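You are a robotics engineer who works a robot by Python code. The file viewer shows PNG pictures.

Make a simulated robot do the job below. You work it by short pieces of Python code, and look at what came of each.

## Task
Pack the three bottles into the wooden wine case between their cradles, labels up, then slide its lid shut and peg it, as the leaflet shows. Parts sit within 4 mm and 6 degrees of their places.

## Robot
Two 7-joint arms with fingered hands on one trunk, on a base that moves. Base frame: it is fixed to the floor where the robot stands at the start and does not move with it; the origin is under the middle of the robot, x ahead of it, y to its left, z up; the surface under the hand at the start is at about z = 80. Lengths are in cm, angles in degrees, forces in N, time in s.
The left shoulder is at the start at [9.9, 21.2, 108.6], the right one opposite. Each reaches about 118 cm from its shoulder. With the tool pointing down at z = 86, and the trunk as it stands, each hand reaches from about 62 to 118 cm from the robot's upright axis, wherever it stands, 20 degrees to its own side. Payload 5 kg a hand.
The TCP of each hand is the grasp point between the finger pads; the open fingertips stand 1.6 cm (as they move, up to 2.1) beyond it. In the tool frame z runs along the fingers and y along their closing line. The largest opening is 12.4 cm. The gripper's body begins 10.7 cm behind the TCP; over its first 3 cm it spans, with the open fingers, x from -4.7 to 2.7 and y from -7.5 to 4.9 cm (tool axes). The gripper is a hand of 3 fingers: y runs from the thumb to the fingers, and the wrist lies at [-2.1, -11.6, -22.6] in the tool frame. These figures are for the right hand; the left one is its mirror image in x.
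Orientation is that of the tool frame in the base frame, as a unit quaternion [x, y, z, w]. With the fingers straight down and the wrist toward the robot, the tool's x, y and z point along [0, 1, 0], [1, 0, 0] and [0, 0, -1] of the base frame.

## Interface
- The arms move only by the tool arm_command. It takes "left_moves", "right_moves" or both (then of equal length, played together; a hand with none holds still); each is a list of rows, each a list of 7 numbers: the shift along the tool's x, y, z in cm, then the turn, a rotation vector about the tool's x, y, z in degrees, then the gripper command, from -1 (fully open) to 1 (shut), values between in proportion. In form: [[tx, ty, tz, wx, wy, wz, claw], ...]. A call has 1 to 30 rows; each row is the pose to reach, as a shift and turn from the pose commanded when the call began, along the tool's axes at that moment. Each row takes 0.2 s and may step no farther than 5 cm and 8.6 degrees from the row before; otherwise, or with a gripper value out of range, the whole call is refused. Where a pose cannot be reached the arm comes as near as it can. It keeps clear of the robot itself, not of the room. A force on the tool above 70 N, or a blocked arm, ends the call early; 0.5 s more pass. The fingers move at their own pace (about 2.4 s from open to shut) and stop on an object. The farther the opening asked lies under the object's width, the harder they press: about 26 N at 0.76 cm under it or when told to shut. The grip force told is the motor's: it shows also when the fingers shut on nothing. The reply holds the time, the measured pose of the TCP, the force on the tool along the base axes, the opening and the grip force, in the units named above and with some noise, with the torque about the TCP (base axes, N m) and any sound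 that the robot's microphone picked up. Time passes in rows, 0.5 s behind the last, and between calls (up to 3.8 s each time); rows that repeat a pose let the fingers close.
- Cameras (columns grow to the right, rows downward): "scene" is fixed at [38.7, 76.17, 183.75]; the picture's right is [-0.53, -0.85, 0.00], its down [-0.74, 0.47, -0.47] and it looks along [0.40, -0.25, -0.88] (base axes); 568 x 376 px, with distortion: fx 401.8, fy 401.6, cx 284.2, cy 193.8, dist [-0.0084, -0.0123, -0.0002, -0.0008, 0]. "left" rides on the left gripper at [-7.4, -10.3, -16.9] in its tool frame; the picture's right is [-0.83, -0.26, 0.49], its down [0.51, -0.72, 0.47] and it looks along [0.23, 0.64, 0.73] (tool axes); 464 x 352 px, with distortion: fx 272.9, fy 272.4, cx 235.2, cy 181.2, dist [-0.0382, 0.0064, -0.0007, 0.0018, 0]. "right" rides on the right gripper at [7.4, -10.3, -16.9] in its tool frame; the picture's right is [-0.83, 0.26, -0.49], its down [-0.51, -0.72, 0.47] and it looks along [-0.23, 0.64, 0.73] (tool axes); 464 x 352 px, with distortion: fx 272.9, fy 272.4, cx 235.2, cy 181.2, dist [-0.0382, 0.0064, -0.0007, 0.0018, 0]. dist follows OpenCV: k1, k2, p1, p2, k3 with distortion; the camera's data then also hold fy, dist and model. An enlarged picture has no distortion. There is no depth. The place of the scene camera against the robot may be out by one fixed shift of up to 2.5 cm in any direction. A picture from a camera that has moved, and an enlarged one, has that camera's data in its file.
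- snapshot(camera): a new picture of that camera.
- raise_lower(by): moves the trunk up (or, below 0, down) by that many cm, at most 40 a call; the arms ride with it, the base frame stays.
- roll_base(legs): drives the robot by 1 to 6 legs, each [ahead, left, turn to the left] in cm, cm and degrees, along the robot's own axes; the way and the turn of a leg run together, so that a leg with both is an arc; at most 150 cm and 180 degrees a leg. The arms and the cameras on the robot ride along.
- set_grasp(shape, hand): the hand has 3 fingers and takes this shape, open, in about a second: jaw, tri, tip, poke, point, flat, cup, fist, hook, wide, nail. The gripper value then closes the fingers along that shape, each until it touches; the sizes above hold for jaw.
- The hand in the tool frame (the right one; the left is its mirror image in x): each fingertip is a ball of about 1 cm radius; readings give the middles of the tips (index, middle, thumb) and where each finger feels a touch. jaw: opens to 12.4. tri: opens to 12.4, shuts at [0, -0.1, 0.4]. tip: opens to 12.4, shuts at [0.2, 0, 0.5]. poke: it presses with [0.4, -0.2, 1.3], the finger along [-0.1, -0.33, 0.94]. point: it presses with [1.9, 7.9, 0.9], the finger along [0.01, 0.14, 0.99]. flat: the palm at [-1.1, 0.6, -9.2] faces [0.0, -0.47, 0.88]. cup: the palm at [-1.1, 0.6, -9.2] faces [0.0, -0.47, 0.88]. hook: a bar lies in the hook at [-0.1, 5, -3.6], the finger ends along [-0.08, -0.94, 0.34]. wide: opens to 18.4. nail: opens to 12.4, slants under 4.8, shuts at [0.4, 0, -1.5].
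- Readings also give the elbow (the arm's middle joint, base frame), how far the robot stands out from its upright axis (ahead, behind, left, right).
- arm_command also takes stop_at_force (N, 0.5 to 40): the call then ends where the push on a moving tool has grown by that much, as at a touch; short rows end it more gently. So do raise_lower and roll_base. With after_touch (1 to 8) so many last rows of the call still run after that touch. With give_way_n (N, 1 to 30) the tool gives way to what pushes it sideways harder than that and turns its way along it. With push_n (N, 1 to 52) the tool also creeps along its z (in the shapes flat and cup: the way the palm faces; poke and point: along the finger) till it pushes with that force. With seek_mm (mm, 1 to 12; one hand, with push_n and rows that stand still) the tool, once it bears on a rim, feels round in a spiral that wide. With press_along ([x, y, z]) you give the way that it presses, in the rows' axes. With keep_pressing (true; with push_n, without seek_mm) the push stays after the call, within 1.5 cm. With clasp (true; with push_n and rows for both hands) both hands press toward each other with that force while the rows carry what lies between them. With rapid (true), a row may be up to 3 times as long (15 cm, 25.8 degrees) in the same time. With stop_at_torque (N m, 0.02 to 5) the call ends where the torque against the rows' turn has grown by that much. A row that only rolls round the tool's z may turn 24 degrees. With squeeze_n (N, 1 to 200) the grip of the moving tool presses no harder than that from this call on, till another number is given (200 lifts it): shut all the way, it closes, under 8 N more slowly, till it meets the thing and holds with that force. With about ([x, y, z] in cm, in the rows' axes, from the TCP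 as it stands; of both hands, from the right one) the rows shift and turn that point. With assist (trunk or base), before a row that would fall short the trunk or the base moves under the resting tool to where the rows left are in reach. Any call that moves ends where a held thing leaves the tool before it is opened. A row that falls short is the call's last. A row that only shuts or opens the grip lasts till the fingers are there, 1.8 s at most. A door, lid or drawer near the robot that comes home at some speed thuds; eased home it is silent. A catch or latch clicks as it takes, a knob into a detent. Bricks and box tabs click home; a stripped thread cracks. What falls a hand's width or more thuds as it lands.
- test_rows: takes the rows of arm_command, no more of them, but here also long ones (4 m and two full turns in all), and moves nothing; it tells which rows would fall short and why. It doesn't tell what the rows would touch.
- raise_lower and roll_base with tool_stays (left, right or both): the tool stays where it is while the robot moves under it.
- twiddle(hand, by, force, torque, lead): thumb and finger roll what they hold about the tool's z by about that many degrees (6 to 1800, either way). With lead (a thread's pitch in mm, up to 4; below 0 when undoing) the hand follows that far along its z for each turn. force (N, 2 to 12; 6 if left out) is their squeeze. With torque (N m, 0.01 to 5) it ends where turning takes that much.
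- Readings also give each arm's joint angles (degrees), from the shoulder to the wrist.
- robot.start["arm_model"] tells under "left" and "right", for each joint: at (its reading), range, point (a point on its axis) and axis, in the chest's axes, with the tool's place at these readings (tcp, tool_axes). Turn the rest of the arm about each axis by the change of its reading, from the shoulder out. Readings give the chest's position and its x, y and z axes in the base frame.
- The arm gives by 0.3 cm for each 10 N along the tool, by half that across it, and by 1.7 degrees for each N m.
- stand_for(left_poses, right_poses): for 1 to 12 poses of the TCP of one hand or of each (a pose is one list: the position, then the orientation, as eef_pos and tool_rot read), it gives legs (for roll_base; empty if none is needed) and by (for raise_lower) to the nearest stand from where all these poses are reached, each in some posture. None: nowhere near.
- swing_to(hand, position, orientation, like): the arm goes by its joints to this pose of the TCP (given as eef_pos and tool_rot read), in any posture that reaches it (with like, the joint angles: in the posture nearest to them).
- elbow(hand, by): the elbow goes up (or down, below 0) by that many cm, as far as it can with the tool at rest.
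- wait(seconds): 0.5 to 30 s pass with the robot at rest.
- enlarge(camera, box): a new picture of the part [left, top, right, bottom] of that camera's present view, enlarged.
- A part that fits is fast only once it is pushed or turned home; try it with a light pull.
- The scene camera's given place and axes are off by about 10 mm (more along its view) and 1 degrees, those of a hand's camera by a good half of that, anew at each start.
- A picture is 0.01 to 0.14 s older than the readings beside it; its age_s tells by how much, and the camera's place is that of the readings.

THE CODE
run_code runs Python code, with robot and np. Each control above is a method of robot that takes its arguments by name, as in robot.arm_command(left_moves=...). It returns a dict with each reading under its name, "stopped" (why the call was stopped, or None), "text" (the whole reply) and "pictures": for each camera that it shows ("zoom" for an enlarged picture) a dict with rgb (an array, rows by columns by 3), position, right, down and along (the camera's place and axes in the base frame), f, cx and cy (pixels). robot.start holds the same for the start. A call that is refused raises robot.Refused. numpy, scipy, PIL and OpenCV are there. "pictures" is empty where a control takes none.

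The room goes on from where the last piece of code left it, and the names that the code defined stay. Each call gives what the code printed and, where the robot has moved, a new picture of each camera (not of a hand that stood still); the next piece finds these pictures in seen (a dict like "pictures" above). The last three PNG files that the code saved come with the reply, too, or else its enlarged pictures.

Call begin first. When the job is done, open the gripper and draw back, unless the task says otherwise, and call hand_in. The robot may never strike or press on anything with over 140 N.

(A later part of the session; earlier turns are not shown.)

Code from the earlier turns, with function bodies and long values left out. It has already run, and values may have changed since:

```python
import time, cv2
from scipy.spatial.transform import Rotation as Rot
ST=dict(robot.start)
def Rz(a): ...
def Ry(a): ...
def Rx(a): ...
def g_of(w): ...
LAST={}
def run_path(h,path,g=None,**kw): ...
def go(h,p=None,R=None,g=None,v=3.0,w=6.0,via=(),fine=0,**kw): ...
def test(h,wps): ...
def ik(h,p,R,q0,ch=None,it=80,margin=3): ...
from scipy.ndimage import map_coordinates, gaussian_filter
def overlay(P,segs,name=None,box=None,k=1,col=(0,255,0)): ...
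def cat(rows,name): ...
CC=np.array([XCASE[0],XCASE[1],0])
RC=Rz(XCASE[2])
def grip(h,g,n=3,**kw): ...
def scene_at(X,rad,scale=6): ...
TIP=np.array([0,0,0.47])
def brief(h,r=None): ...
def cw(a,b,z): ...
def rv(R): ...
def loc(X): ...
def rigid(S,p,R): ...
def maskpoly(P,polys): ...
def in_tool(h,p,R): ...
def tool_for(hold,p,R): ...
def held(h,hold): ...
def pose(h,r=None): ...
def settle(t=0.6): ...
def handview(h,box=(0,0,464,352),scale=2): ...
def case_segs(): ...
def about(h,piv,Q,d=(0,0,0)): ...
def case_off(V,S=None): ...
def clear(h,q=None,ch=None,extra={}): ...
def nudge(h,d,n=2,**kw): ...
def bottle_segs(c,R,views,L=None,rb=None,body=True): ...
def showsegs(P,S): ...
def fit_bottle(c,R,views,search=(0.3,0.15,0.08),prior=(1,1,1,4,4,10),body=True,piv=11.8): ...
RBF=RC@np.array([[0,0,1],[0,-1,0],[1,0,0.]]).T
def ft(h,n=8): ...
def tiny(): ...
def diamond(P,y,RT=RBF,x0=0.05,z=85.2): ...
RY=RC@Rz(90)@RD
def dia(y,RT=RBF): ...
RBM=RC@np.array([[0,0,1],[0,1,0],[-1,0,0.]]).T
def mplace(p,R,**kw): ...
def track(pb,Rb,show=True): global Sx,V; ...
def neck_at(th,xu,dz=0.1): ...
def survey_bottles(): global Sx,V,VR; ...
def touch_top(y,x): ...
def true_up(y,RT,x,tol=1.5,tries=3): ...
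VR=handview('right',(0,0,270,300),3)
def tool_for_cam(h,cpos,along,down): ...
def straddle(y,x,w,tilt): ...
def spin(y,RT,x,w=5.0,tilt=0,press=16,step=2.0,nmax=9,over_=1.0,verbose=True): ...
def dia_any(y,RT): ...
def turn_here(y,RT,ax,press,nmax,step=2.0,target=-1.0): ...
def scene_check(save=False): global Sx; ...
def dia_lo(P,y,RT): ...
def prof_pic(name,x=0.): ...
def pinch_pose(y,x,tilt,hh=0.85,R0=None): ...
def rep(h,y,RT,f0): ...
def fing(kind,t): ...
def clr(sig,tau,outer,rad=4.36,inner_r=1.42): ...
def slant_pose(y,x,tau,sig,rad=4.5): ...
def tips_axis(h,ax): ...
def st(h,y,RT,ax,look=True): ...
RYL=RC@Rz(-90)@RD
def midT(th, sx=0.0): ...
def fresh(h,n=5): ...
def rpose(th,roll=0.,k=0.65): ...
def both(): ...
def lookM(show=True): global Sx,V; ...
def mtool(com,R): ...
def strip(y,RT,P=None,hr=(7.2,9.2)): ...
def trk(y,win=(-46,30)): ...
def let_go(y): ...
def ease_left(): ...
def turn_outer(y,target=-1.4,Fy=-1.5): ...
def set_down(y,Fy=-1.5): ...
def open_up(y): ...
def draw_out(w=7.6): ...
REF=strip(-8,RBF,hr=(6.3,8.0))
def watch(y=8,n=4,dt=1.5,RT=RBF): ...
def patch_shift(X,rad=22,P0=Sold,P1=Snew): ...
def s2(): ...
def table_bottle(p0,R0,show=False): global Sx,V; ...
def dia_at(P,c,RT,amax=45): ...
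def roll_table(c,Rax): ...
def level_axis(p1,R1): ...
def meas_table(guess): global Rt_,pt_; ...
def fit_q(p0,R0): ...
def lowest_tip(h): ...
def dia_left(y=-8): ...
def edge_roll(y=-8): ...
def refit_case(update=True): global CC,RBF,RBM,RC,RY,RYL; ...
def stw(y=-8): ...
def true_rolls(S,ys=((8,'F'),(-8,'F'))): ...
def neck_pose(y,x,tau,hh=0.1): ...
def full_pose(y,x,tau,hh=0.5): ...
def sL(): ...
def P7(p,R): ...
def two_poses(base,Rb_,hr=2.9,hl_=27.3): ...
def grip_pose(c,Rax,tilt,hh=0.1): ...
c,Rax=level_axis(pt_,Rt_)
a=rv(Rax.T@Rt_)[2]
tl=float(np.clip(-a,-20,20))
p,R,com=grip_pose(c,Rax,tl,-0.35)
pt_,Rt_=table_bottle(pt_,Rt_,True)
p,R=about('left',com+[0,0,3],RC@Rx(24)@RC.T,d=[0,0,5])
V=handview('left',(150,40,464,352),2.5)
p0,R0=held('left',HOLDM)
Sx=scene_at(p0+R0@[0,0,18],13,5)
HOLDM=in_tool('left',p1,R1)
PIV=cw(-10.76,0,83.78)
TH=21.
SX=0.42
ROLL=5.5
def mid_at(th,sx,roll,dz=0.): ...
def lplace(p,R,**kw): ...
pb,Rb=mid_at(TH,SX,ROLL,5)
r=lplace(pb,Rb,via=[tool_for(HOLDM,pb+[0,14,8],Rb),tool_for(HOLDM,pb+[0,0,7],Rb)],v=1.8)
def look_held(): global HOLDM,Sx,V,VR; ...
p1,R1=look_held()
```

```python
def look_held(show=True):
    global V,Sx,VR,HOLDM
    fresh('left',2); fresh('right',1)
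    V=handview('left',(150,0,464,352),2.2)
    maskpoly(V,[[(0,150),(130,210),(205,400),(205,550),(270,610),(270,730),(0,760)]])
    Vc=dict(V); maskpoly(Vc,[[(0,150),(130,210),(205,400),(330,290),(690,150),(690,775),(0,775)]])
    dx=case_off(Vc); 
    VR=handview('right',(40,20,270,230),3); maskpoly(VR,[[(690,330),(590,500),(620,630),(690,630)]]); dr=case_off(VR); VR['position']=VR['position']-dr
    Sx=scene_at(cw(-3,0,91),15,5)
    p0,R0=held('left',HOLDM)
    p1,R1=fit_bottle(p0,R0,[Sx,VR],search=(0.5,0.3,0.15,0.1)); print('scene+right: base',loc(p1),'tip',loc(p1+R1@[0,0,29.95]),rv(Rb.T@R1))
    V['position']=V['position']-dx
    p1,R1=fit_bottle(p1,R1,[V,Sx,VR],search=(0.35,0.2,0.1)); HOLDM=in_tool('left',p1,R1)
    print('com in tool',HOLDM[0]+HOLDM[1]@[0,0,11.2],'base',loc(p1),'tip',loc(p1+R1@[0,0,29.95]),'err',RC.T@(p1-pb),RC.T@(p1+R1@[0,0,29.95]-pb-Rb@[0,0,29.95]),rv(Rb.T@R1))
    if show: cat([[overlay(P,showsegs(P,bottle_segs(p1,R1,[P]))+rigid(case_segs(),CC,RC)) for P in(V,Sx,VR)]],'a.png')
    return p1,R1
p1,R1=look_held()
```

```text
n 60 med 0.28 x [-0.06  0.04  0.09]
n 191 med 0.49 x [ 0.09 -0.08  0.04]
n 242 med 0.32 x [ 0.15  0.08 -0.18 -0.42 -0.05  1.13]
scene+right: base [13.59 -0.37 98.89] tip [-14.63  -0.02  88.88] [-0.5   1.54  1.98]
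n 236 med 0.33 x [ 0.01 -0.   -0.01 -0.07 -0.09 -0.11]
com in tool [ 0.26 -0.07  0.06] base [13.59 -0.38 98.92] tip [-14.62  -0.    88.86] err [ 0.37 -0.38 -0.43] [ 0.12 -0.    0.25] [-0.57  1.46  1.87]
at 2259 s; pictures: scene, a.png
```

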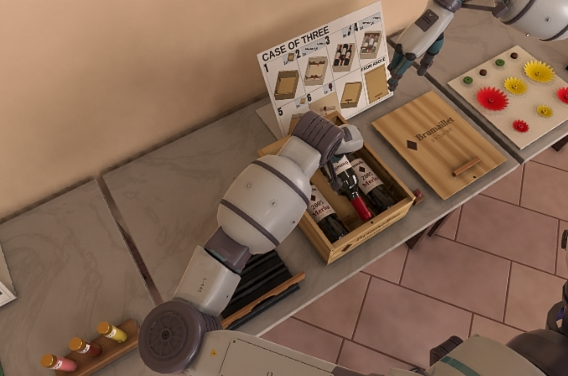

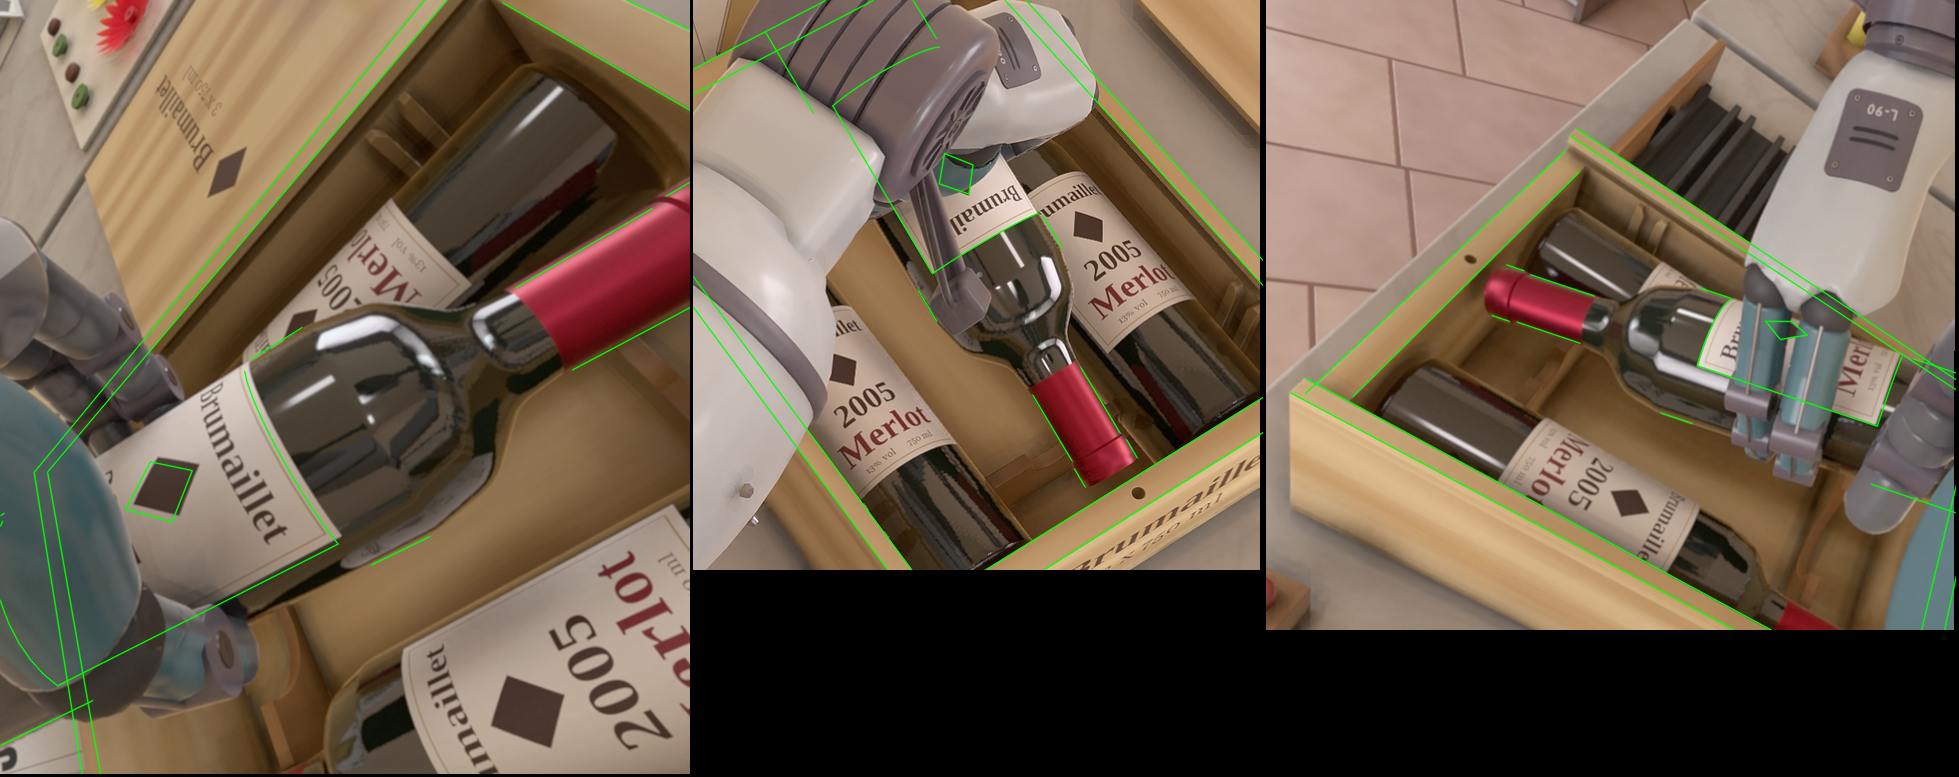

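```python
ROLL=7.0
pb,Rb=mid_at(TH,SX,ROLL,0.45)
r=lplace(pb,Rb,via=[tool_for(HOLDM,pb+[0,0,4],Rb)],v=0.8,w=2,stop_at_force=4); assert not r['stopped']; print(brief('left'))
p1,R1=look_held(); print(dia(8),dia(-8))
```

```text
left p=[83.43 35.16 90.7 ] z=[ 0.37  0.07 -0.93] y=[ 0.05 -1.   -0.05] F=[-0.8, 0.5, -12.2] T=[-0.01, 0.03, -0.07] open=6.04 gf=26.0 q=[98.3, 43.0, -71.7, 116.6, 68.9, -60.9, -23.3] touch=[[-0.91, 3.37, 0.25], [1.53, 3.51, 0.4], [-0.04, -3.66, 0.42]] stop=None
n 27 med 0.06 x [-0.11  0.01 -0.01]
n 183 med 0.48 x [ 0.09 -0.08  0.03]
n 277 med 0.45 x [ 0.01 -0.1  -0.03  0.29 -0.05  0.24]
scene+right: base [13.29 -0.08 94.74] tip [-14.69  -0.19  84.05] [ 0.23  0.05 -0.06]
n 278 med 0.44 x [-0.    0.01  0.    0.02  0.01 -0.03]
com in tool [0.28 0.02 0.04] base [13.29 -0.07 94.73] tip [-14.69  -0.19  84.05] err [ 0.07 -0.07 -0.06] [ 0.05 -0.19 -0.01] [ 0.25  0.07 -0.09]
(np.float64(0.79), np.float64(-0.16), 4832) (np.float64(5.13), np.float64(-0.04), 7628)
at 2264 s; pictures: scene, left, a.png
```

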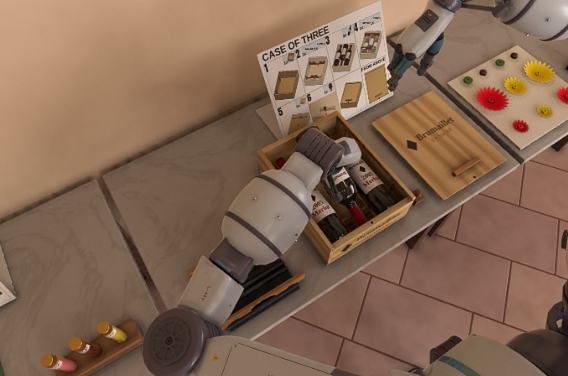

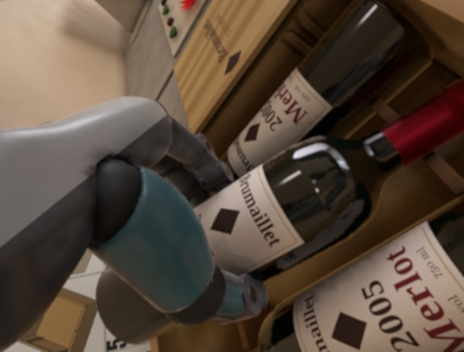

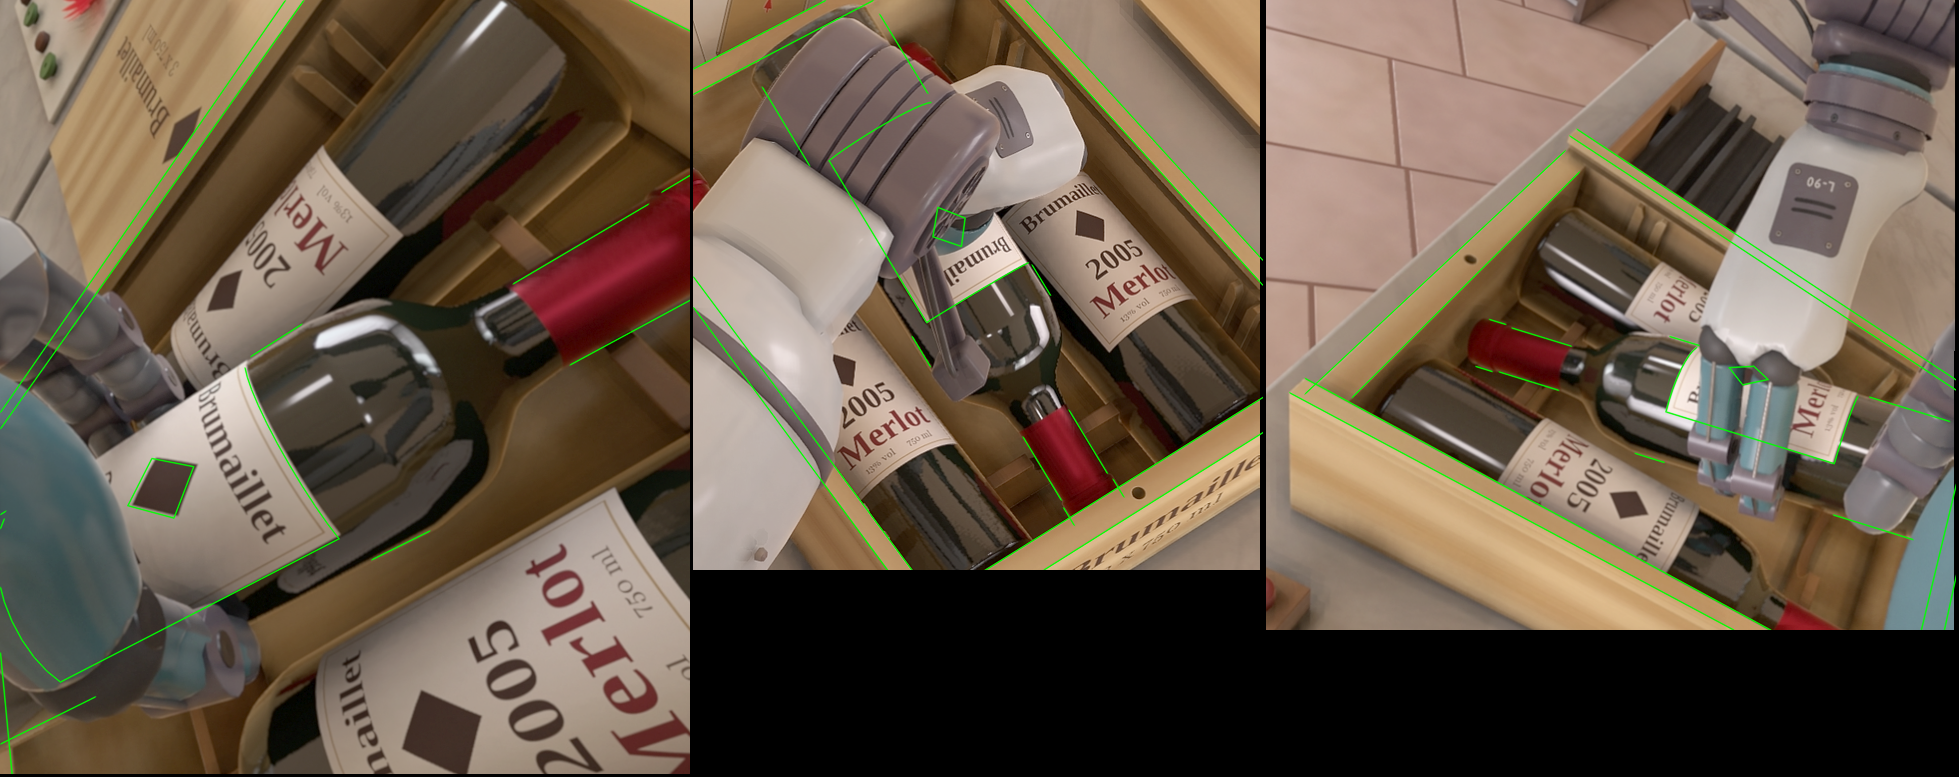

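```python
def rpinch(pb_,Rb_,th,roll,k=0.6,hh=0.4):
    axp=pb_+Rb_[:,2]*2.75; R=RC@Ry(-k*th)@Rx(-roll)@RC.T@RY
    upv=RC@Ry(-th)@Rx(-roll)@np.array([0,0,1.])
    return axp+upv*hh-R@TIP+R[:,1]*0.15,R
pR,RR_=rpinch(p1,R1,TH,6.0)
wps=[(cw(14,-10,108),RY),(pR-RR_[:,2]*7+[2,0,0],RR_),(pR-RR_[:,2]*4,RR_),(pR,RR_)]; print(test('right',wps))
r=go('right',*wps[2],via=wps[:2],g=g_of(8.2),v=3); assert not r['stopped']
f0,t0=ft('right',2); fresh('right',2)
r=go('right',pR,RR_,v=0.6,stop_at_force=3); print(brief('right')); assert not r['stopped']; print(loc(fresh('right',2)[0]),loc(pR))
r=grip('right',g_of(7.3),2,squeeze_n=26); r=grip('right',g_of(5.0),7,squeeze_n=26); print(brief('right')); settle(0.5); both(); print(brief('left'),dia(-8)); tiny()
```

```text
every row is in reach
right fingertips at the last pose, as now bent (base frame): [[91.6, 39.9, 93.4], [91.4, 35.7, 100.2], [91.4, 30.7, 94.5]]
right p=[91.31 35.48 94.58] z=[ 0.22 -0.1  -0.97] y=[ 0.01  0.99 -0.1 ] F=[-0.3, -0.2, -0.3] T=[0.06, 0.01, 0.02] open=8.2 gf=0.0 q=[118.8, 34.1, -89.4, 96.8, 94.0, -57.0, -33.2] touch=None stop=None
[10.35  0.07 94.6 ] [10.48  0.16 94.56]
right p=[91.25 35.45 94.6 ] z=[ 0.22 -0.1  -0.97] y=[ 0.01  0.99 -0.1 ] F=[0.08, 0.58, 0.06] T=[-0.02, 0.02, 0.01] open=6.25 gf=25.3 q=[118.8, 34.1, -89.4, 96.8, 94.0, -57.0, -33.2] touch=[[-0.03, 3.69, 0.62], None, [-0.01, -3.37, 0.51]] stop=None
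L [ -0.6  -0.1 -12. ] [0.02, 0.0, -0.07] 6.04 R [-0.1  1.   0. ] [0.0, 0.0, -0.01] 6.27 25.6
left p=[83.45 35.14 90.6 ] z=[ 0.37  0.07 -0.93] y=[ 0.05 -1.   -0.05] F=[-0.4, -0.03, -12.06] T=[0.02, 0.0, -0.07] open=6.04 gf=25.5 q=[98.3, 43.1, -71.9, 116.6, 68.9, -60.5, -23.4] touch=[[-0.98, 3.55, 0.28], [1.56, 3.48, 0.37], [-0.04, -3.6, 0.42]] stop=None (np.float64(10.07), np.float64(-0.06), 7637)
at 2277 s; pictures: scene, right, a.png
```

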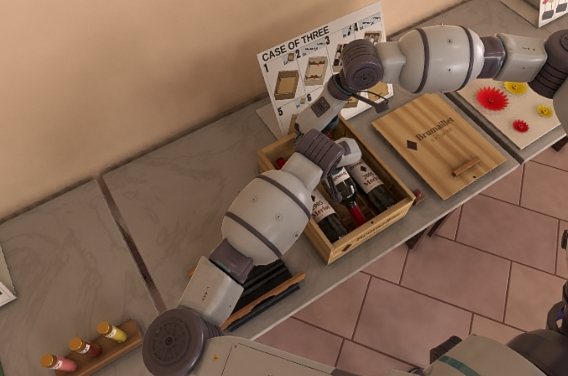

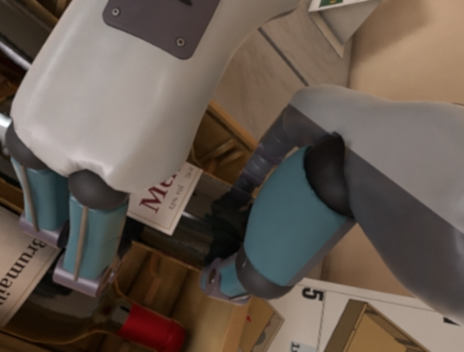

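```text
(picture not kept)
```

```python
V=handview('left',(300,200,464,352),4); print(diamond(V,8,RBF))
S=strip(8,RBF,hr=(6.3,8.0)); 
def edge_roll2(y):   # label's right-hand (low y) edge, bottom corner
    S=strip(y,RBF,hr=(6.9,7.6))[...,1].astype(float).mean(0); g=np.gradient(gaussian_filter(S,1.5)); i=380+g[380:].argmin(); return i/4-70
print(edge_roll2(8),edge_roll2(-8),edge_roll(-8))
Sx=scene_at(cw(-4,6,89),8,6); cat([[V['rgb'],Sx['rgb']],[S]],'a.png')
```

```text
(np.float64(-15.68), np.float64(-0.02), 17244)
52.25 32.75 10.0
at 2277 s; pictures: a.png
```

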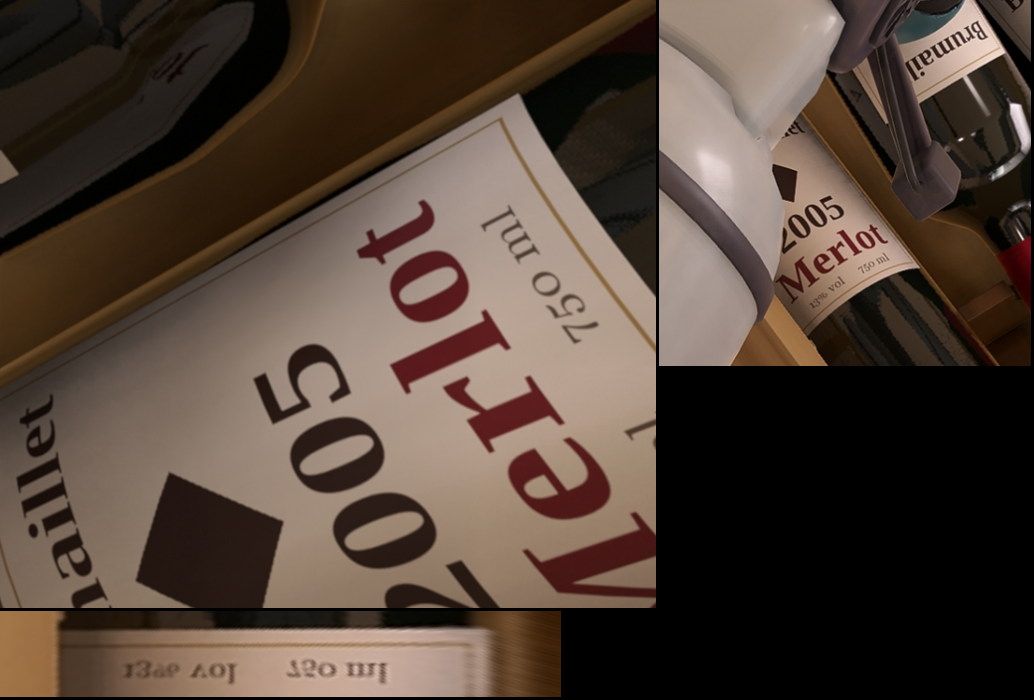

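```python
def trkL():
    S=strip(8,RBF,hr=(6.3,8.0)); i0,i1=int((-46+70)*4),int((30+70)*4); T=REF[30:68,i0:i1,1]
    m=cv2.matchTemplate(S[...,1],T,cv2.TM_CCOEFF_NORMED); _,mx,_,(u,v)=cv2.minMaxLoc(m); return -7.8+(u-i0)/4,round(mx,2)
for i in range(4):
    settle(2); print(ST['time_s'],trkL(),edge_roll2(8),dia(-8)); both()
tiny()
```

```text
2279.2 (32.2, 0.71) 52.25 (np.float64(10.07), np.float64(-0.06), 7641)
L [ -0.7  -0.3 -12.1] [-0.04, 0.02, -0.1] 6.04 R [ 0.2  0.7 -0.1] [0.0, 0.01, -0.04] 6.27 25.4
2281.2 (31.7, 0.71) 52.0 (np.float64(10.09), np.float64(-0.06), 7625)
L [ -1.1  -0.4 -12.2] [0.03, 0.02, -0.06] 6.04 R [ 0.3  0.6 -0. ] [-0.02, -0.02, 0.06] 6.24 26.4
2283.2 (31.7, 0.71) 52.0 (np.float64(10.1), np.float64(-0.06), 7632)
L [ -1.1  -0.2 -12.5] [0.0, 0.0, -0.07] 6.04 R [0.5 0.4 0.2] [-0.01, -0.03, 0.06] 6.24 25.9
2285.2 (31.7, 0.71) 52.0 (np.float64(10.09), np.float64(-0.06), 7632)
L [ -1.1  -0.4 -12.5] [0.03, 0.02, -0.06] 6.04 R [0.5 0.5 0.2] [-0.02, 0.0, 0.05] 6.24 26.3
at 2285 s; pictures: scene, a.png
```

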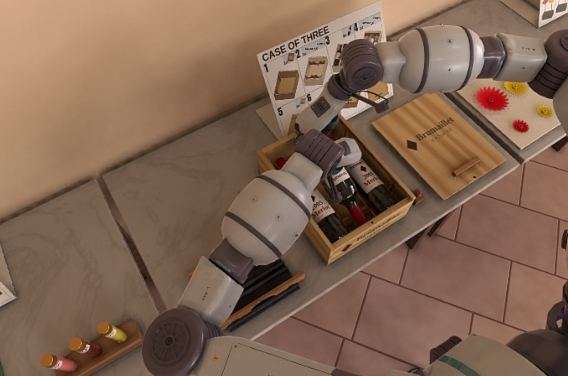

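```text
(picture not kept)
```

```python
fresh('left',2)
V=handview('left',(215,60,440,230),3.5); maskpoly(V,[[(0,250),(90,330),(130,500),(400,450),(787,250),(787,600),(0,600)]])
Sx=scene_at(cw(-2,-8,87),16,6); Sx['mask']=False
pR8,RR8=fit_bottle(cw(0,-8,85.2)-RBF@[0,0,14.97],RBF@Rz(10),[V,Sx],search=(0.25,0.12,0.08)); print('base',loc(pR8),'tip',loc(pR8+RR8@[0,0,29.95]),'rot',rv(RBF.T@RR8)); print(diamond(V,-8,RBF))
cat([[overlay(P,showsegs(P,bottle_segs(pR8,RR8,[P]))) for P in(V,Sx)]],'a.png')
```

```text
n 228 med 0.31 x [-0.38  0.35  0.26  0.14  0.25 -0.13]
base [-14.71  -8.3   84.71] tip [15.24 -8.25 84.85] rot [0.11 0.26 9.87]
(np.float64(8.42), np.float64(-0.28), 7037)
at 2286 s; pictures: scene, a.png
```

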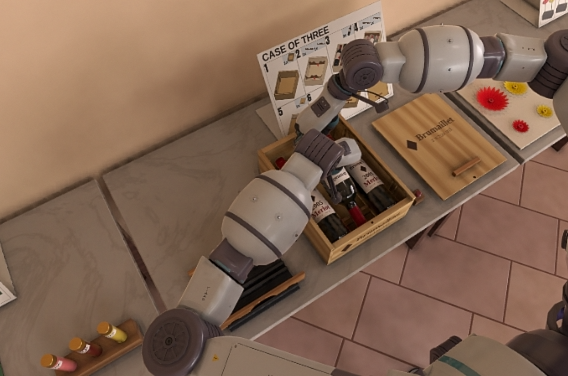

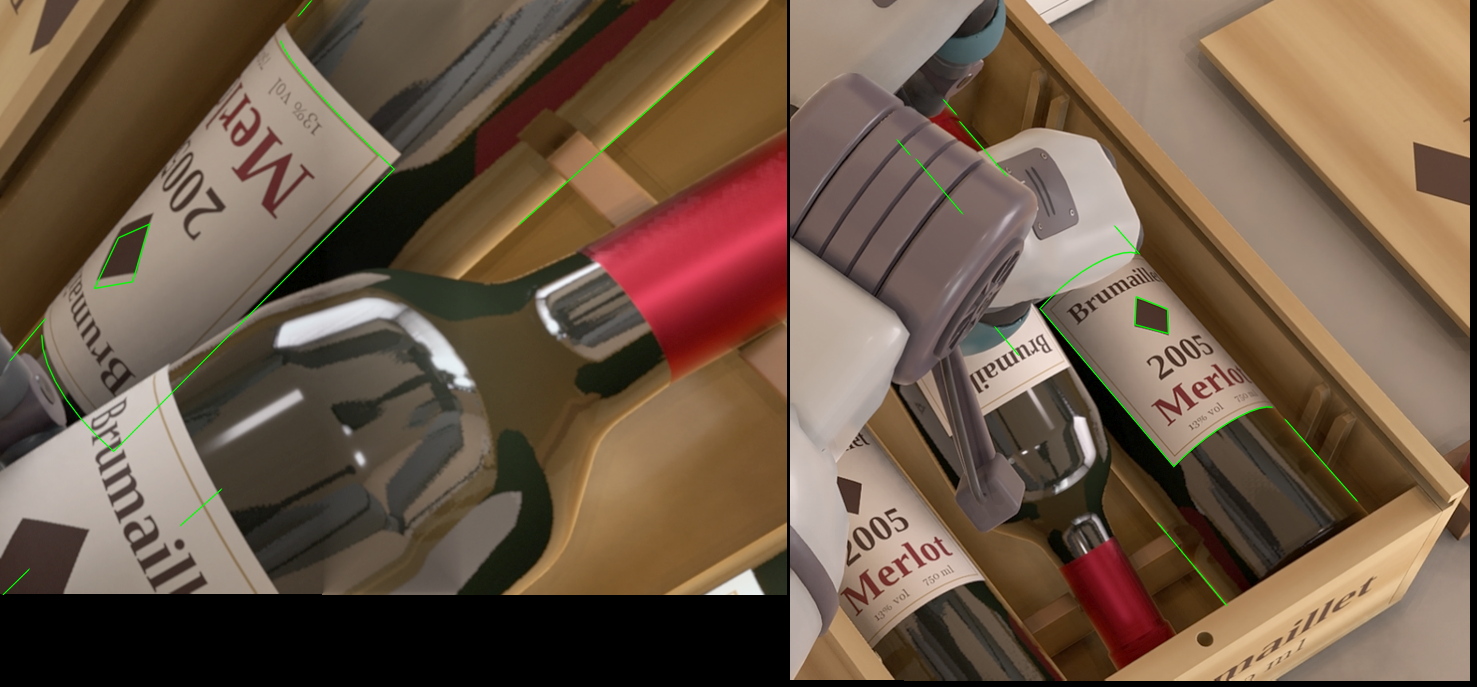

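```python
for w in(6.6,7.3,8.1): r=grip('right',g_of(w),2)
p,R=pose('right'); r=go('right',cw(15,-18,108),RY,via=[(p-R[:,2]*5+[0.5,0,0],R),(cw(15,-6,106),RY)],v=2.5); assert not r['stopped']
PLH=fresh('left',2); HOLDM=in_tool('left',p1,R1); p,R=PLH
r=go('left',p+[0.2,0,9],R,v=1.0); assert not r['stopped']
r=go('left',p+[10,32,8],R,via=[(p+[2,14,11],R)],v=2.0); assert not r['stopped']; print(brief('left'),clear('left'))
S=refit_case(); print(dia(8),dia(-8))
pN,RN,axn=neck_pose(-8,12.4,20,0.05); print(test('right',[(pN-RN[:,2]*7+[0,0,6],RN),(pN,RN),neck_pose(-8,12.4,36)[:2]]))
pN=pN+[0,-0.03,0]
fresh('right',2); r=go('right',pN-RN[:,2]*4,RN,g=g_of(3.5),via=[(pN-RN[:,2]*7+[0,-2,7],RN),(pN-RN[:,2]*7,RN)],v=2.5); assert not r['stopped']; print(brief('right'),clear('right'))
f0,t0=ft('right',2); fresh('right',3)
r=go('right',pN,RN,v=0.5,stop_at_force=3); assert not r['stopped']; fresh('right',2); print(tips_axis('right',axn),LAST['r'].get('right_touch'),dia(8),dia(-8)); print(brief('left')); tiny()
```

```text
left p=[93.47 67.21 98.78] z=[ 0.37  0.07 -0.93] y=[ 0.05 -1.   -0.05] F=[0.3, -1.0, -12.1] T=[-0.04, 0.05, -0.04] open=6.03 gf=26.0 q=[100.2, 62.5, -59.8, 96.0, 101.1, -68.0, -66.4] touch=[[-0.83, 3.56, 0.27], [1.54, 3.51, 0.31], [-0.06, -3.64, 0.34]] stop=None {}
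case step [-0.   -0.03  0.05] now [80.9  35.21  0.  ] 0.76
(np.float64(-8.26), np.float64(-0.05), 7706) (np.float64(9.77), np.float64(-0.06), 7667)
every row is in reach
right fingertips at the last pose, as now bent (base frame): [[93.3, 31.3, 82.1], [94.6, 30.5, 90.3], [93.4, 23.1, 88.1]]
right p=[93.35 28.97 89.22] z=[ 0.   -0.34 -0.94] y=[-0.01  0.94 -0.34] F=[0.3, 0.0, 0.3] T=[-0.03, 0.02, 0.01] open=3.44 gf=0.1 q=[119.0, 29.2, -93.3, 83.0, 99.9, -72.4, -38.9] touch=None stop=None {'leaflet': (6.6, 'wrist')}
[(108.7, 2.48), (-67.3, 3.03)] [None, None, [0.75, -4.69, -1.68]] (np.float64(-8.32), np.float64(-0.04), 7698) (np.float64(9.74), np.float64(-0.07), 7675)
left p=[93.45 67.24 98.69] z=[ 0.37  0.07 -0.93] y=[ 0.05 -1.   -0.05] F=[0.2, 0.14, -11.99] T=[0.01, 0.03, 0.0] open=5.99 gf=26.4 q=[99.9, 62.5, -59.9, 96.0, 101.0, -67.7, -66.4] touch=[[-0.82, 3.52, 0.31], [1.56, 3.45, 0.39], [-0.1, -3.57, 0.39]] stop=None
at 2313 s; pictures: scene, right, left, a.png
```

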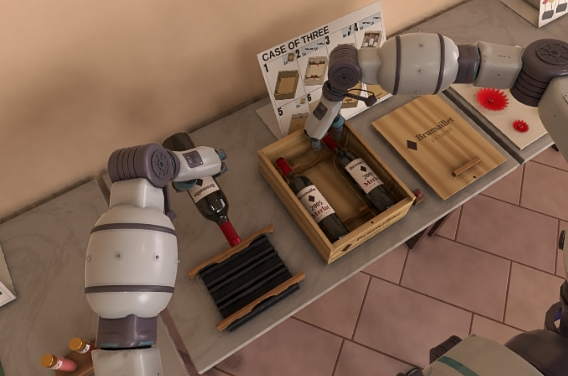

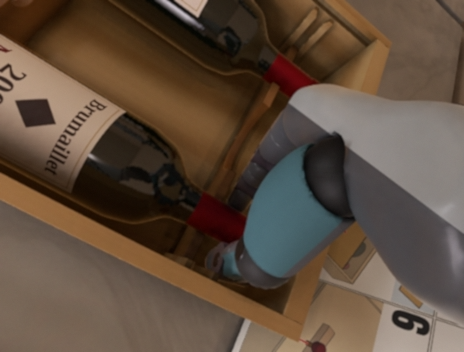

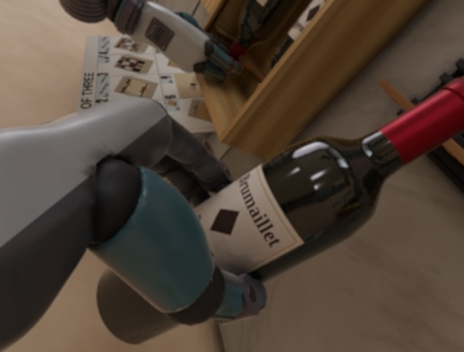

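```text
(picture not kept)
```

```python
def sR():
    r=LAST['r']; F=np.array(r.get('right_mean force',r['right_force']))-f0; d=dia(-8); print('R F',F.round(1),'T',r['right_ft_torque'],'roll',float(d[0]),'x',float(d[1]),int(d[2]),tips_axis('right',axn),r['right_grip_force'],'| left',float(dia(8)[0]),ST['time_s']); return F,float(d[0]),float(d[1])
r=nudge('right',[0,0.2,0],n=1)
r=grip('right',g_of(0.5),6,squeeze_n=200); F,a,x=sR()
for i in range(8):
    if a<-1.0: break
    p,R=about('right',axn,RC@Rx(np.clip((-1.5-a)*0.7,-4,-0.6))@RC.T); p=p+RC@[np.clip(-x,-.1,.1),np.clip(F[1]*0.012,-.04,.04),np.clip((F[2]+1)*0.012,-.04,.04)]
    r=run_path('right',[(p,R)]*3); F,a,x=sR(); assert not r['stopped']
r=grip('right',g_of(2.9),3); sR(); r=grip('right',g_of(3.4),3); sR(); settle(1.5); sR(); print(LAST['r'].get('right_touch'),brief('left')); tiny()
```

```text
R F [0.7 0.6 0.2] T [0.0, -0.03, 0.0] roll 9.88 x -0.07 7683 [(107.1, 2.07), (-61.6, 2.1)] 26.4 | left -8.48 2316.1
R F [-1.1 -0.  -0.2] T [0.1, -0.02, 0.0] roll 8.09 x -0.06 7648 [(111.6, 2.09), (-58.1, 2.25)] 26.2 | left -8.41 2317.0
R F [-2.2  0.1 -0.1] T [0.12, 0.06, -0.01] roll 5.09 x -0.02 7552 [(113.5, 2.02), (-57.9, 2.16)] 26.1 | left -8.36 2317.9
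R F [-1.6 -0.2 -0.1] T [0.13, -0.01, -0.02] roll 1.68 x 0.05 7536 [(118.1, 1.98), (-53.2, 2.29)] 25.5 | left -8.36 2318.8
R F [ 0.2  0.4 -0.3] T [0.12, 0.02, -0.05] roll -0.44 x 0.02 7575 [(121.8, 1.92), (-52.1, 2.33)] 25.7 | left -8.39 2319.6
R F [ 1.2  0.5 -0. ] T [0.12, 0.0, 0.0] roll -1.47 x 0.0 7565 [(121.6, 1.92), (-50.3, 2.34)] 25.7 | left -8.5 2320.2
R F [ 0.6  0.3 -0.2] T [-0.04, 0.0, 0.0] roll -1.76 x 0.0 7565 [(124.3, 2.3), (-51.2, 2.5)] 0.1 | left -8.77 2321.7
R F [-0.3 -0.3 -0. ] T [0.01, 0.03, 0.01] roll -1.78 x 0.0 7568 [(124.6, 2.61), (-50.6, 2.86)] 0.2 | left -8.76 2322.6
R F [-0.  -0.1  0.2] T [-0.01, 0.01, 0.01] roll -1.78 x 0.0 7569 [(124.6, 2.61), (-50.6, 2.86)] 0.1 | left -8.76 2324.1
None left p=[93.39 67.18 98.73] z=[ 0.37  0.07 -0.93] y=[ 0.05 -1.   -0.05] F=[-0.26, 0.05, -11.87] T=[0.01, 0.04, -0.01] open=5.98 gf=26.6 q=[100.1, 62.5, -59.9, 96.0, 101.0, -67.8, -66.4] touch=[[-0.94, 3.44, 0.33], [1.63, 3.48, 0.45], [-0.12, -3.67, 0.37]] stop=None
at 2324 s; pictures: scene, right, a.png
```

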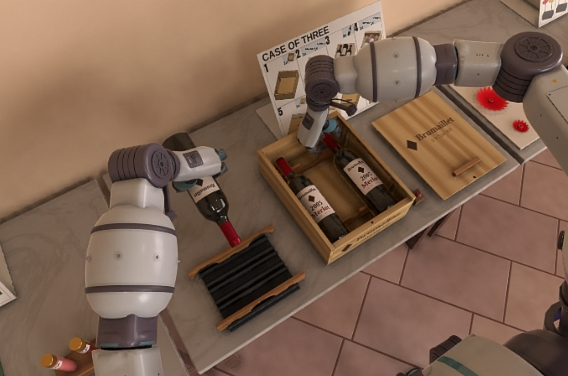

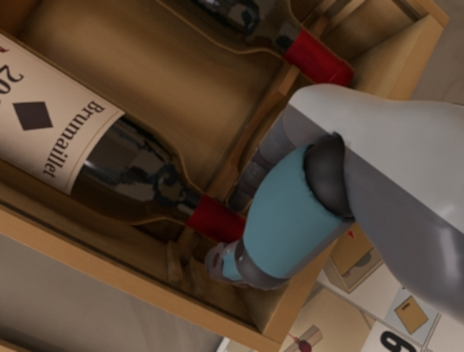

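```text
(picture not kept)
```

```python
p,R=pose('right'); r=go('right',p-R[:,2]*7.5,R,v=0.9); assert not r['stopped']
r=go('right',p-R[:,2]*7.5+[0,0,4],R,v=2); print(dia(-8))
r=grip('right',g_of(7.0),4); tipI=RY@np.array(ST['right_fingertips'][0]); pT=cw(4,-12.85,91.25+0.95)-tipI
r=go('right',pT+[0,0,1.0],RY,via=[(pT+[0,0,5],RY)],v=2); f0,t0=ft('right',2); fresh('right',2); print(ST['time_s'],dia(-8))
r=go('right',pT+[0,0,0.15],RY,v=0.3,stop_at_force=3)
for i in range(8):
    r=nudge('right',[0,0,-0.1],n=1); F=np.array(r['right_mean force'])-f0
    if F[2]>3: break
print(F,r.get('right_touch'),ST['time_s'],dia(-8))
for i in range(5):
    r=nudge('right',[0.5*(-1)**i,0,0],n=6); print(ST['time_s'],(np.array(r['right_mean force'])-f0).round(1),np.round(dia(-8),2))
r=nudge('right',[0,0,8],n=5); settle(1); print(ST['time_s'],dia(-8),dia(8)); print(brief('left')); tiny()
```

```text
(np.float64(-1.78), np.float64(0.0), 7559)
2335.2 (np.float64(-1.78), np.float64(0.0), 7573)
[0.39 1.85 3.99] [[-0.61, 4.83, 1.47], None, None] 2343.0 (np.float64(-3.92), np.float64(-0.0), 7567)
2345.5 [-3.2  4.2  3.2] [  -4.09    0.   7575.  ]
2347.6 [1.9 4.6 0.9] [  -4.05   -0.01 7566.  ]
2349.6 [-2.5  4.8  2.5] [  -4.01    0.   7572.  ]
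2351.5 [2.5 5.  1.6] [  -3.96   -0.01 7567.  ]
2353.2 [-2.4  4.5  0.5] [  -3.93   -0.   7566.  ]
2355.7 (np.float64(-3.98), np.float64(-0.01), 7575) (np.float64(-8.81), np.float64(-0.05), 7728)
left p=[93.47 67.2  98.71] z=[ 0.37  0.07 -0.93] y=[ 0.05 -1.   -0.05] F=[0.14, -0.02, -12.09] T=[0.0, 0.01, -0.02] open=6.04 gf=25.8 q=[100.5, 62.5, -59.9, 96.1, 101.1, -68.0, -66.3] touch=[[-0.87, 3.49, 0.33], [1.53, 3.52, 0.38], [-0.11, -3.64, 0.4]] stop=None
at 2356 s; pictures: scene, right, a.png
```

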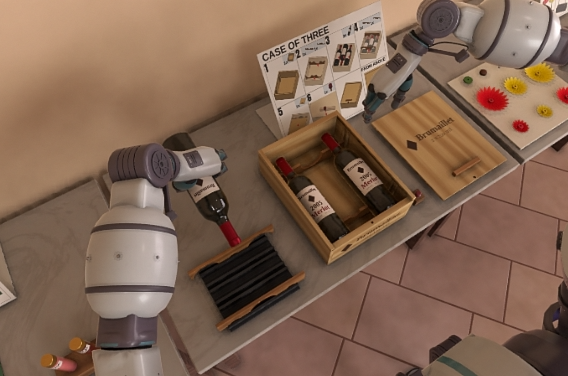

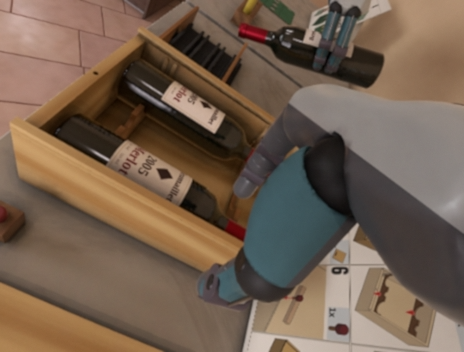

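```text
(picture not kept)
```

```python
S=refit_case(); print(dia(8),dia(-8))
def neckRY(y,x,tau,hh=0.05):
    R=RC@Rx(tau)@RC.T@RY; axn=cw(x,y-0.02,85.05); return axn-R[:,2]*(hh+0.42),R,axn
pN,RN,axn=neckRY(8,12.45,19); print(test('right',[(pN-RN[:,2]*7+[0,0,6],RN),(pN,RN),neckRY(8,12.45,32)[:2]]))
q,ok=ik('right',*neckRY(8,12.45,32)[:2],ST['right_joint angles']); print(ok,q.round(0),clear('right',q))
fresh('right',2); r=go('right',pN-RN[:,2]*4,RN,g=g_of(3.5),via=[(pN-RN[:,2]*7+[0,-2,7],RN),(pN-RN[:,2]*7,RN)],v=2.5); assert not r['stopped']; print(brief('right'),clear('right'))
f0,t0=ft('right',2); fresh('right',3)
r=go('right',pN,RN,v=0.5,stop_at_force=3); assert not r['stopped']; fresh('right',2); print(tips_axis('right',axn),LAST['r'].get('right_touch'),dia(8),dia(-8)); print(brief('left')); tiny()
```

```text
case step [ 0.   -0.02 -0.04] now [80.9  35.19  0.  ] 0.73
(np.float64(-9.18), np.float64(-0.05), 7731) (np.float64(-4.35), np.float64(-0.0), 7557)
every row is in reach
right fingertips at the last pose, as now bent (base frame): [[93.1, 47.0, 87.3], [94.4, 39.7, 89.8], [93.2, 39.3, 82.6]]
True [ 95.  30. -73.  79. 130. -48. -72.] {'case': (0.1, 'cam'), 'leaflet': (5.3, 'fore')}
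right p=[93.18 41.79 89.16] z=[-0.01  0.33 -0.95] y=[-0.02  0.95  0.33] F=[-0.2, -0.3, 0.5] T=[0.02, 0.02, -0.01] open=3.47 gf=0.1 q=[104.1, 30.1, -79.1, 82.0, 119.5, -51.2, -56.7] touch=None stop=None {'case': (7.4, 'wrist'), 'leaflet': (5.4, 'fore')}
[(70.6, 2.71), (-105.8, 2.71)] None (np.float64(-9.14), np.float64(-0.05), 7677) (np.float64(-4.78), np.float64(-0.0), 7545)
left p=[93.46 67.23 98.7 ] z=[ 0.37  0.07 -0.93] y=[ 0.05 -1.   -0.05] F=[0.43, 0.12, -11.92] T=[-0.01, 0.05, 0.03] open=6.03 gf=26.1 q=[100.4, 62.6, -60.3, 96.0, 101.2, -67.7, -66.4] touch=[[-1.0, 3.56, 0.33], [1.45, 3.47, 0.38], [0.01, -3.54, 0.45]] stop=None
at 2367 s; pictures: scene, right, a.png
```

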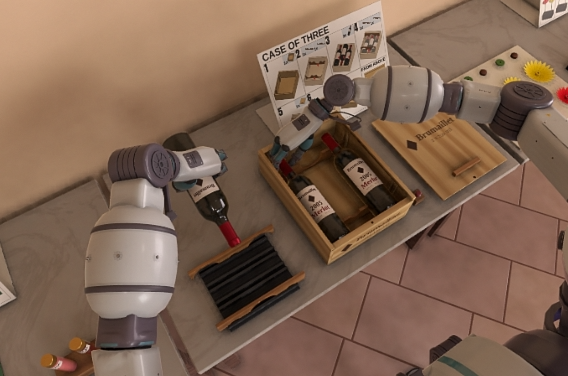

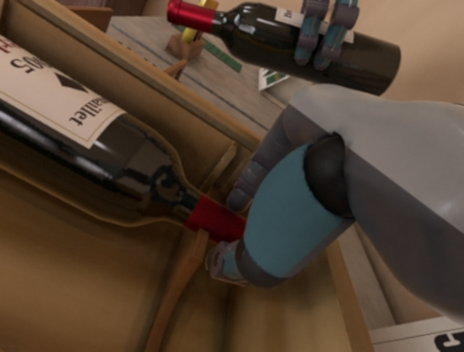

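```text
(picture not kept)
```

```python
def sR(y=8):
    r=LAST['r']; F=np.array(r.get('right_mean force',r['right_force']))-f0; d=dia(y); print('R F',F.round(1),'T',r['right_ft_torque'],'roll',float(d[0]),'x',float(d[1]),int(d[2]),'tau',rv(RC.T@pose('right')[1]@RY.T@RC)[0].round(1),r['right_grip_force'],'| other',float(dia(-y)[0]),ST['time_s']); return F,float(d[0]),float(d[1])
r=grip('right',g_of(0.5),6,squeeze_n=200); F,a,x=sR()
for i in range(5):
    if a>0.4 or rv(RC.T@pose('right')[1]@RY.T@RC)[0]>28.5: break
    p,R=about('right',axn,RC@Rx(np.clip((1.0-a)*0.8,0.7,5))@RC.T); p=p+RC@[np.clip(-x,-.06,.06),np.clip(F[1]*0.012,-.04,.04),np.clip((F[2]+1)*0.012,-.04,.04)]
    p0,R0=pose('right'); r=run_path('right',[((p+p0)/2,Rot.from_matrix([R0,R]).mean().as_matrix()),(p,R),(p,R),(p,R)]); F,a,x=sR(); assert not r['stopped']
for i in range(4):
    if a<-2.8: break
    p,R=about('right',axn,RC@Rx(np.clip((-3.4-a)*0.6,-3,-0.6))@RC.T); p=p+RC@[np.clip(-x,-.06,.06),np.clip(F[1]*0.012,-.04,.04),np.clip((F[2]+0.5)*0.012,-.04,.04)]
    r=run_path('right',[(p,R)]*3); F,a,x=sR(); assert not r['stopped']
r=grip('right',g_of(2.9),3); sR(); r=grip('right',g_of(3.4),3); sR(); settle(1.5); sR(); print(LAST['r'].get('right_touch'),brief('left')); tiny()
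```

```text
R F [ 0.6 -0.9  0.3] T [-0.03, 0.0, -0.12] roll -9.11 x -0.07 7687 tau 19.0 25.4 | other -5.01 2368.7
R F [-0.9 -1.   0. ] T [-0.16, 0.0, -0.02] roll -5.45 x -0.07 7686 tau 23.7 25.9 | other -5.08 2370.2
R F [-0.3 -0.7  0.1] T [-0.16, -0.01, -0.02] roll -1.41 x -0.07 7649 tau 28.6 25.5 | other -5.37 2371.7
R F [-0.8  0.4  0.6] T [-0.07, -0.02, -0.02] roll -1.46 x -0.06 7658 tau 27.6 26.0 | other -5.38 2372.4
R F [-1.4 -0.2  0.2] T [-0.03, 0.01, -0.01] roll -2.8 x -0.06 7641 tau 26.5 26.4 | other -5.41 2373.1
R F [-1.3 -1.3  0.3] T [0.0, -0.01, 0.01] roll -3.71 x -0.06 7617 tau 26.0 26.3 | other -5.56 2373.8
R F [-0.4 -0.5 -0.6] T [0.01, 0.0, 0.02] roll -5.69 x -0.05 7578 tau 26.1 0.1 | other -5.78 2376.2
R F [-0.5  0.   0.1] T [-0.02, -0.01, -0.02] roll -5.64 x -0.05 7589 tau 26.1 0.1 | other -5.75 2377.0
R F [-0.2 -0.3  0.1] T [0.02, 0.02, 0.01] roll -5.64 x -0.05 7591 tau 26.1 0.1 | other -5.75 2378.5
None left p=[93.46 67.23 98.7 ] z=[ 0.37  0.07 -0.93] y=[ 0.05 -1.   -0.05] F=[0.05, -0.15, -12.13] T=[-0.04, 0.02, -0.01] open=6.07 gf=25.6 q=[100.4, 62.6, -60.2, 96.0, 101.2, -67.7, -66.4] touch=[[-0.9, 3.53, 0.38], [1.59, 3.56, 0.45], [-0.12, -3.54, 0.34]] stop=None
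at 2379 s; pictures: scene, right, a.png
```

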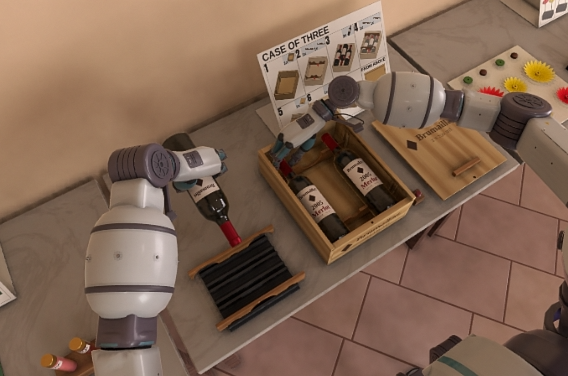

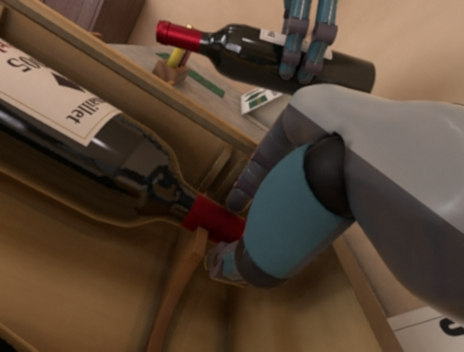

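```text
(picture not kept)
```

```python
pN,RN,axn=neckRY(8,12.45,18.5); r=go('right',pN,RN,g=g_of(3.4),v=0.2,w=3); settle(0.5); print(LAST['r'].get('right_touch'))
r=grip('right',g_of(0.5),6,squeeze_n=200); F,a,x=sR()
for i in range(4):
    if a>1.6 or rv(RC.T@pose('right')[1]@RY.T@RC)[0]>28.5: break
    p,R=about('right',axn,RC@Rx(np.clip((2.2-a)*0.85,0.7,6))@RC.T); p=p+RC@[np.clip(-x,-.06,.06),np.clip(F[1]*0.012,-.04,.04),np.clip((F[2]+1)*0.012,-.04,.04)]
    p0,R0=pose('right'); r=run_path('right',[((p+p0)/2,Rot.from_matrix([R0,R]).mean().as_matrix()),(p,R),(p,R)]); F,a,x=sR(); assert not r['stopped']
for i in range(3):
    if a<-1.4: break
    p,R=about('right',axn,RC@Rx(np.clip((-2.2-a)*0.7,-3.5,-0.6))@RC.T); p=p+RC@[np.clip(-x,-.06,.06),np.clip(F[1]*0.012,-.04,.04),np.clip((F[2]+0.5)*0.012,-.04,.04)]
    r=run_path('right',[(p,R)]*3); F,a,x=sR(); assert not r['stopped']
r=grip('right',g_of(3.3),3); sR(); settle(1.0); sR(); print(LAST['r'].get('right_touch'),brief('left')); tiny()
```

```text
None
R F [ 1.  -0.1  0.3] T [0.02, 0.0, -0.06] roll -5.83 x -0.07 7611 tau 18.4 26.5 | other -5.9 2382.5
R F [-0.8  0.  -0.6] T [-0.16, 0.0, -0.04] roll -1.04 x -0.06 7673 tau 24.2 26.0 | other -5.98 2383.2
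R F [-2.8 -0.2 -0.3] T [-0.14, -0.02, -0.02] roll 1.88 x 0.01 7655 tau 26.8 25.9 | other -6.11 2384.0
R F [-0.4  0.1  0.6] T [0.04, 0.01, -0.05] roll 0.11 x 0.01 7626 tau 24.4 25.9 | other -6.35 2384.7
R F [-0.2 -0.1  0.3] T [0.0, 0.04, -0.05] roll -2.4 x 0.01 7578 tau 22.7 25.9 | other -6.54 2385.3
R F [ 0.1 -0.   0.2] T [0.0, 0.02, 0.0] roll -2.37 x 0.01 7571 tau 22.7 0.2 | other -6.82 2387.1
R F [-0.3 -0.1 -0.1] T [-0.02, -0.02, 0.05] roll -2.36 x 0.01 7573 tau 22.7 0.0 | other -6.82 2388.1
None left p=[93.41 67.25 98.73] z=[ 0.37  0.07 -0.93] y=[ 0.05 -1.   -0.05] F=[0.18, 0.15, -12.05] T=[-0.03, 0.04, -0.02] open=6.06 gf=26.4 q=[100.4, 62.6, -60.2, 96.0, 101.2, -67.7, -66.4] touch=[[-0.93, 3.58, 0.26], [1.48, 3.52, 0.39], [-0.03, -3.57, 0.34]] stop=None
at 2388 s; pictures: scene, right, a.png
```

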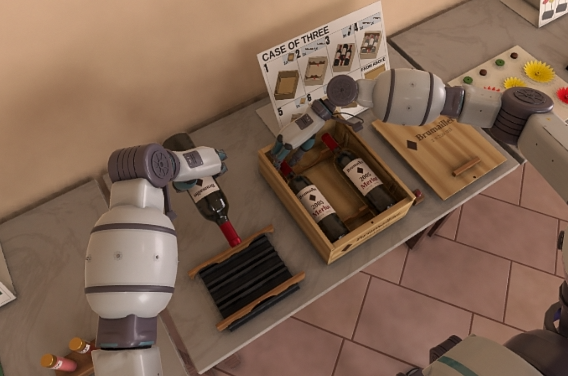

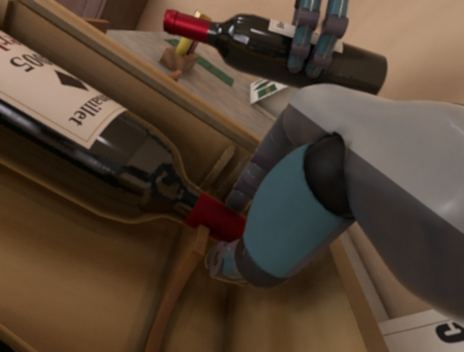

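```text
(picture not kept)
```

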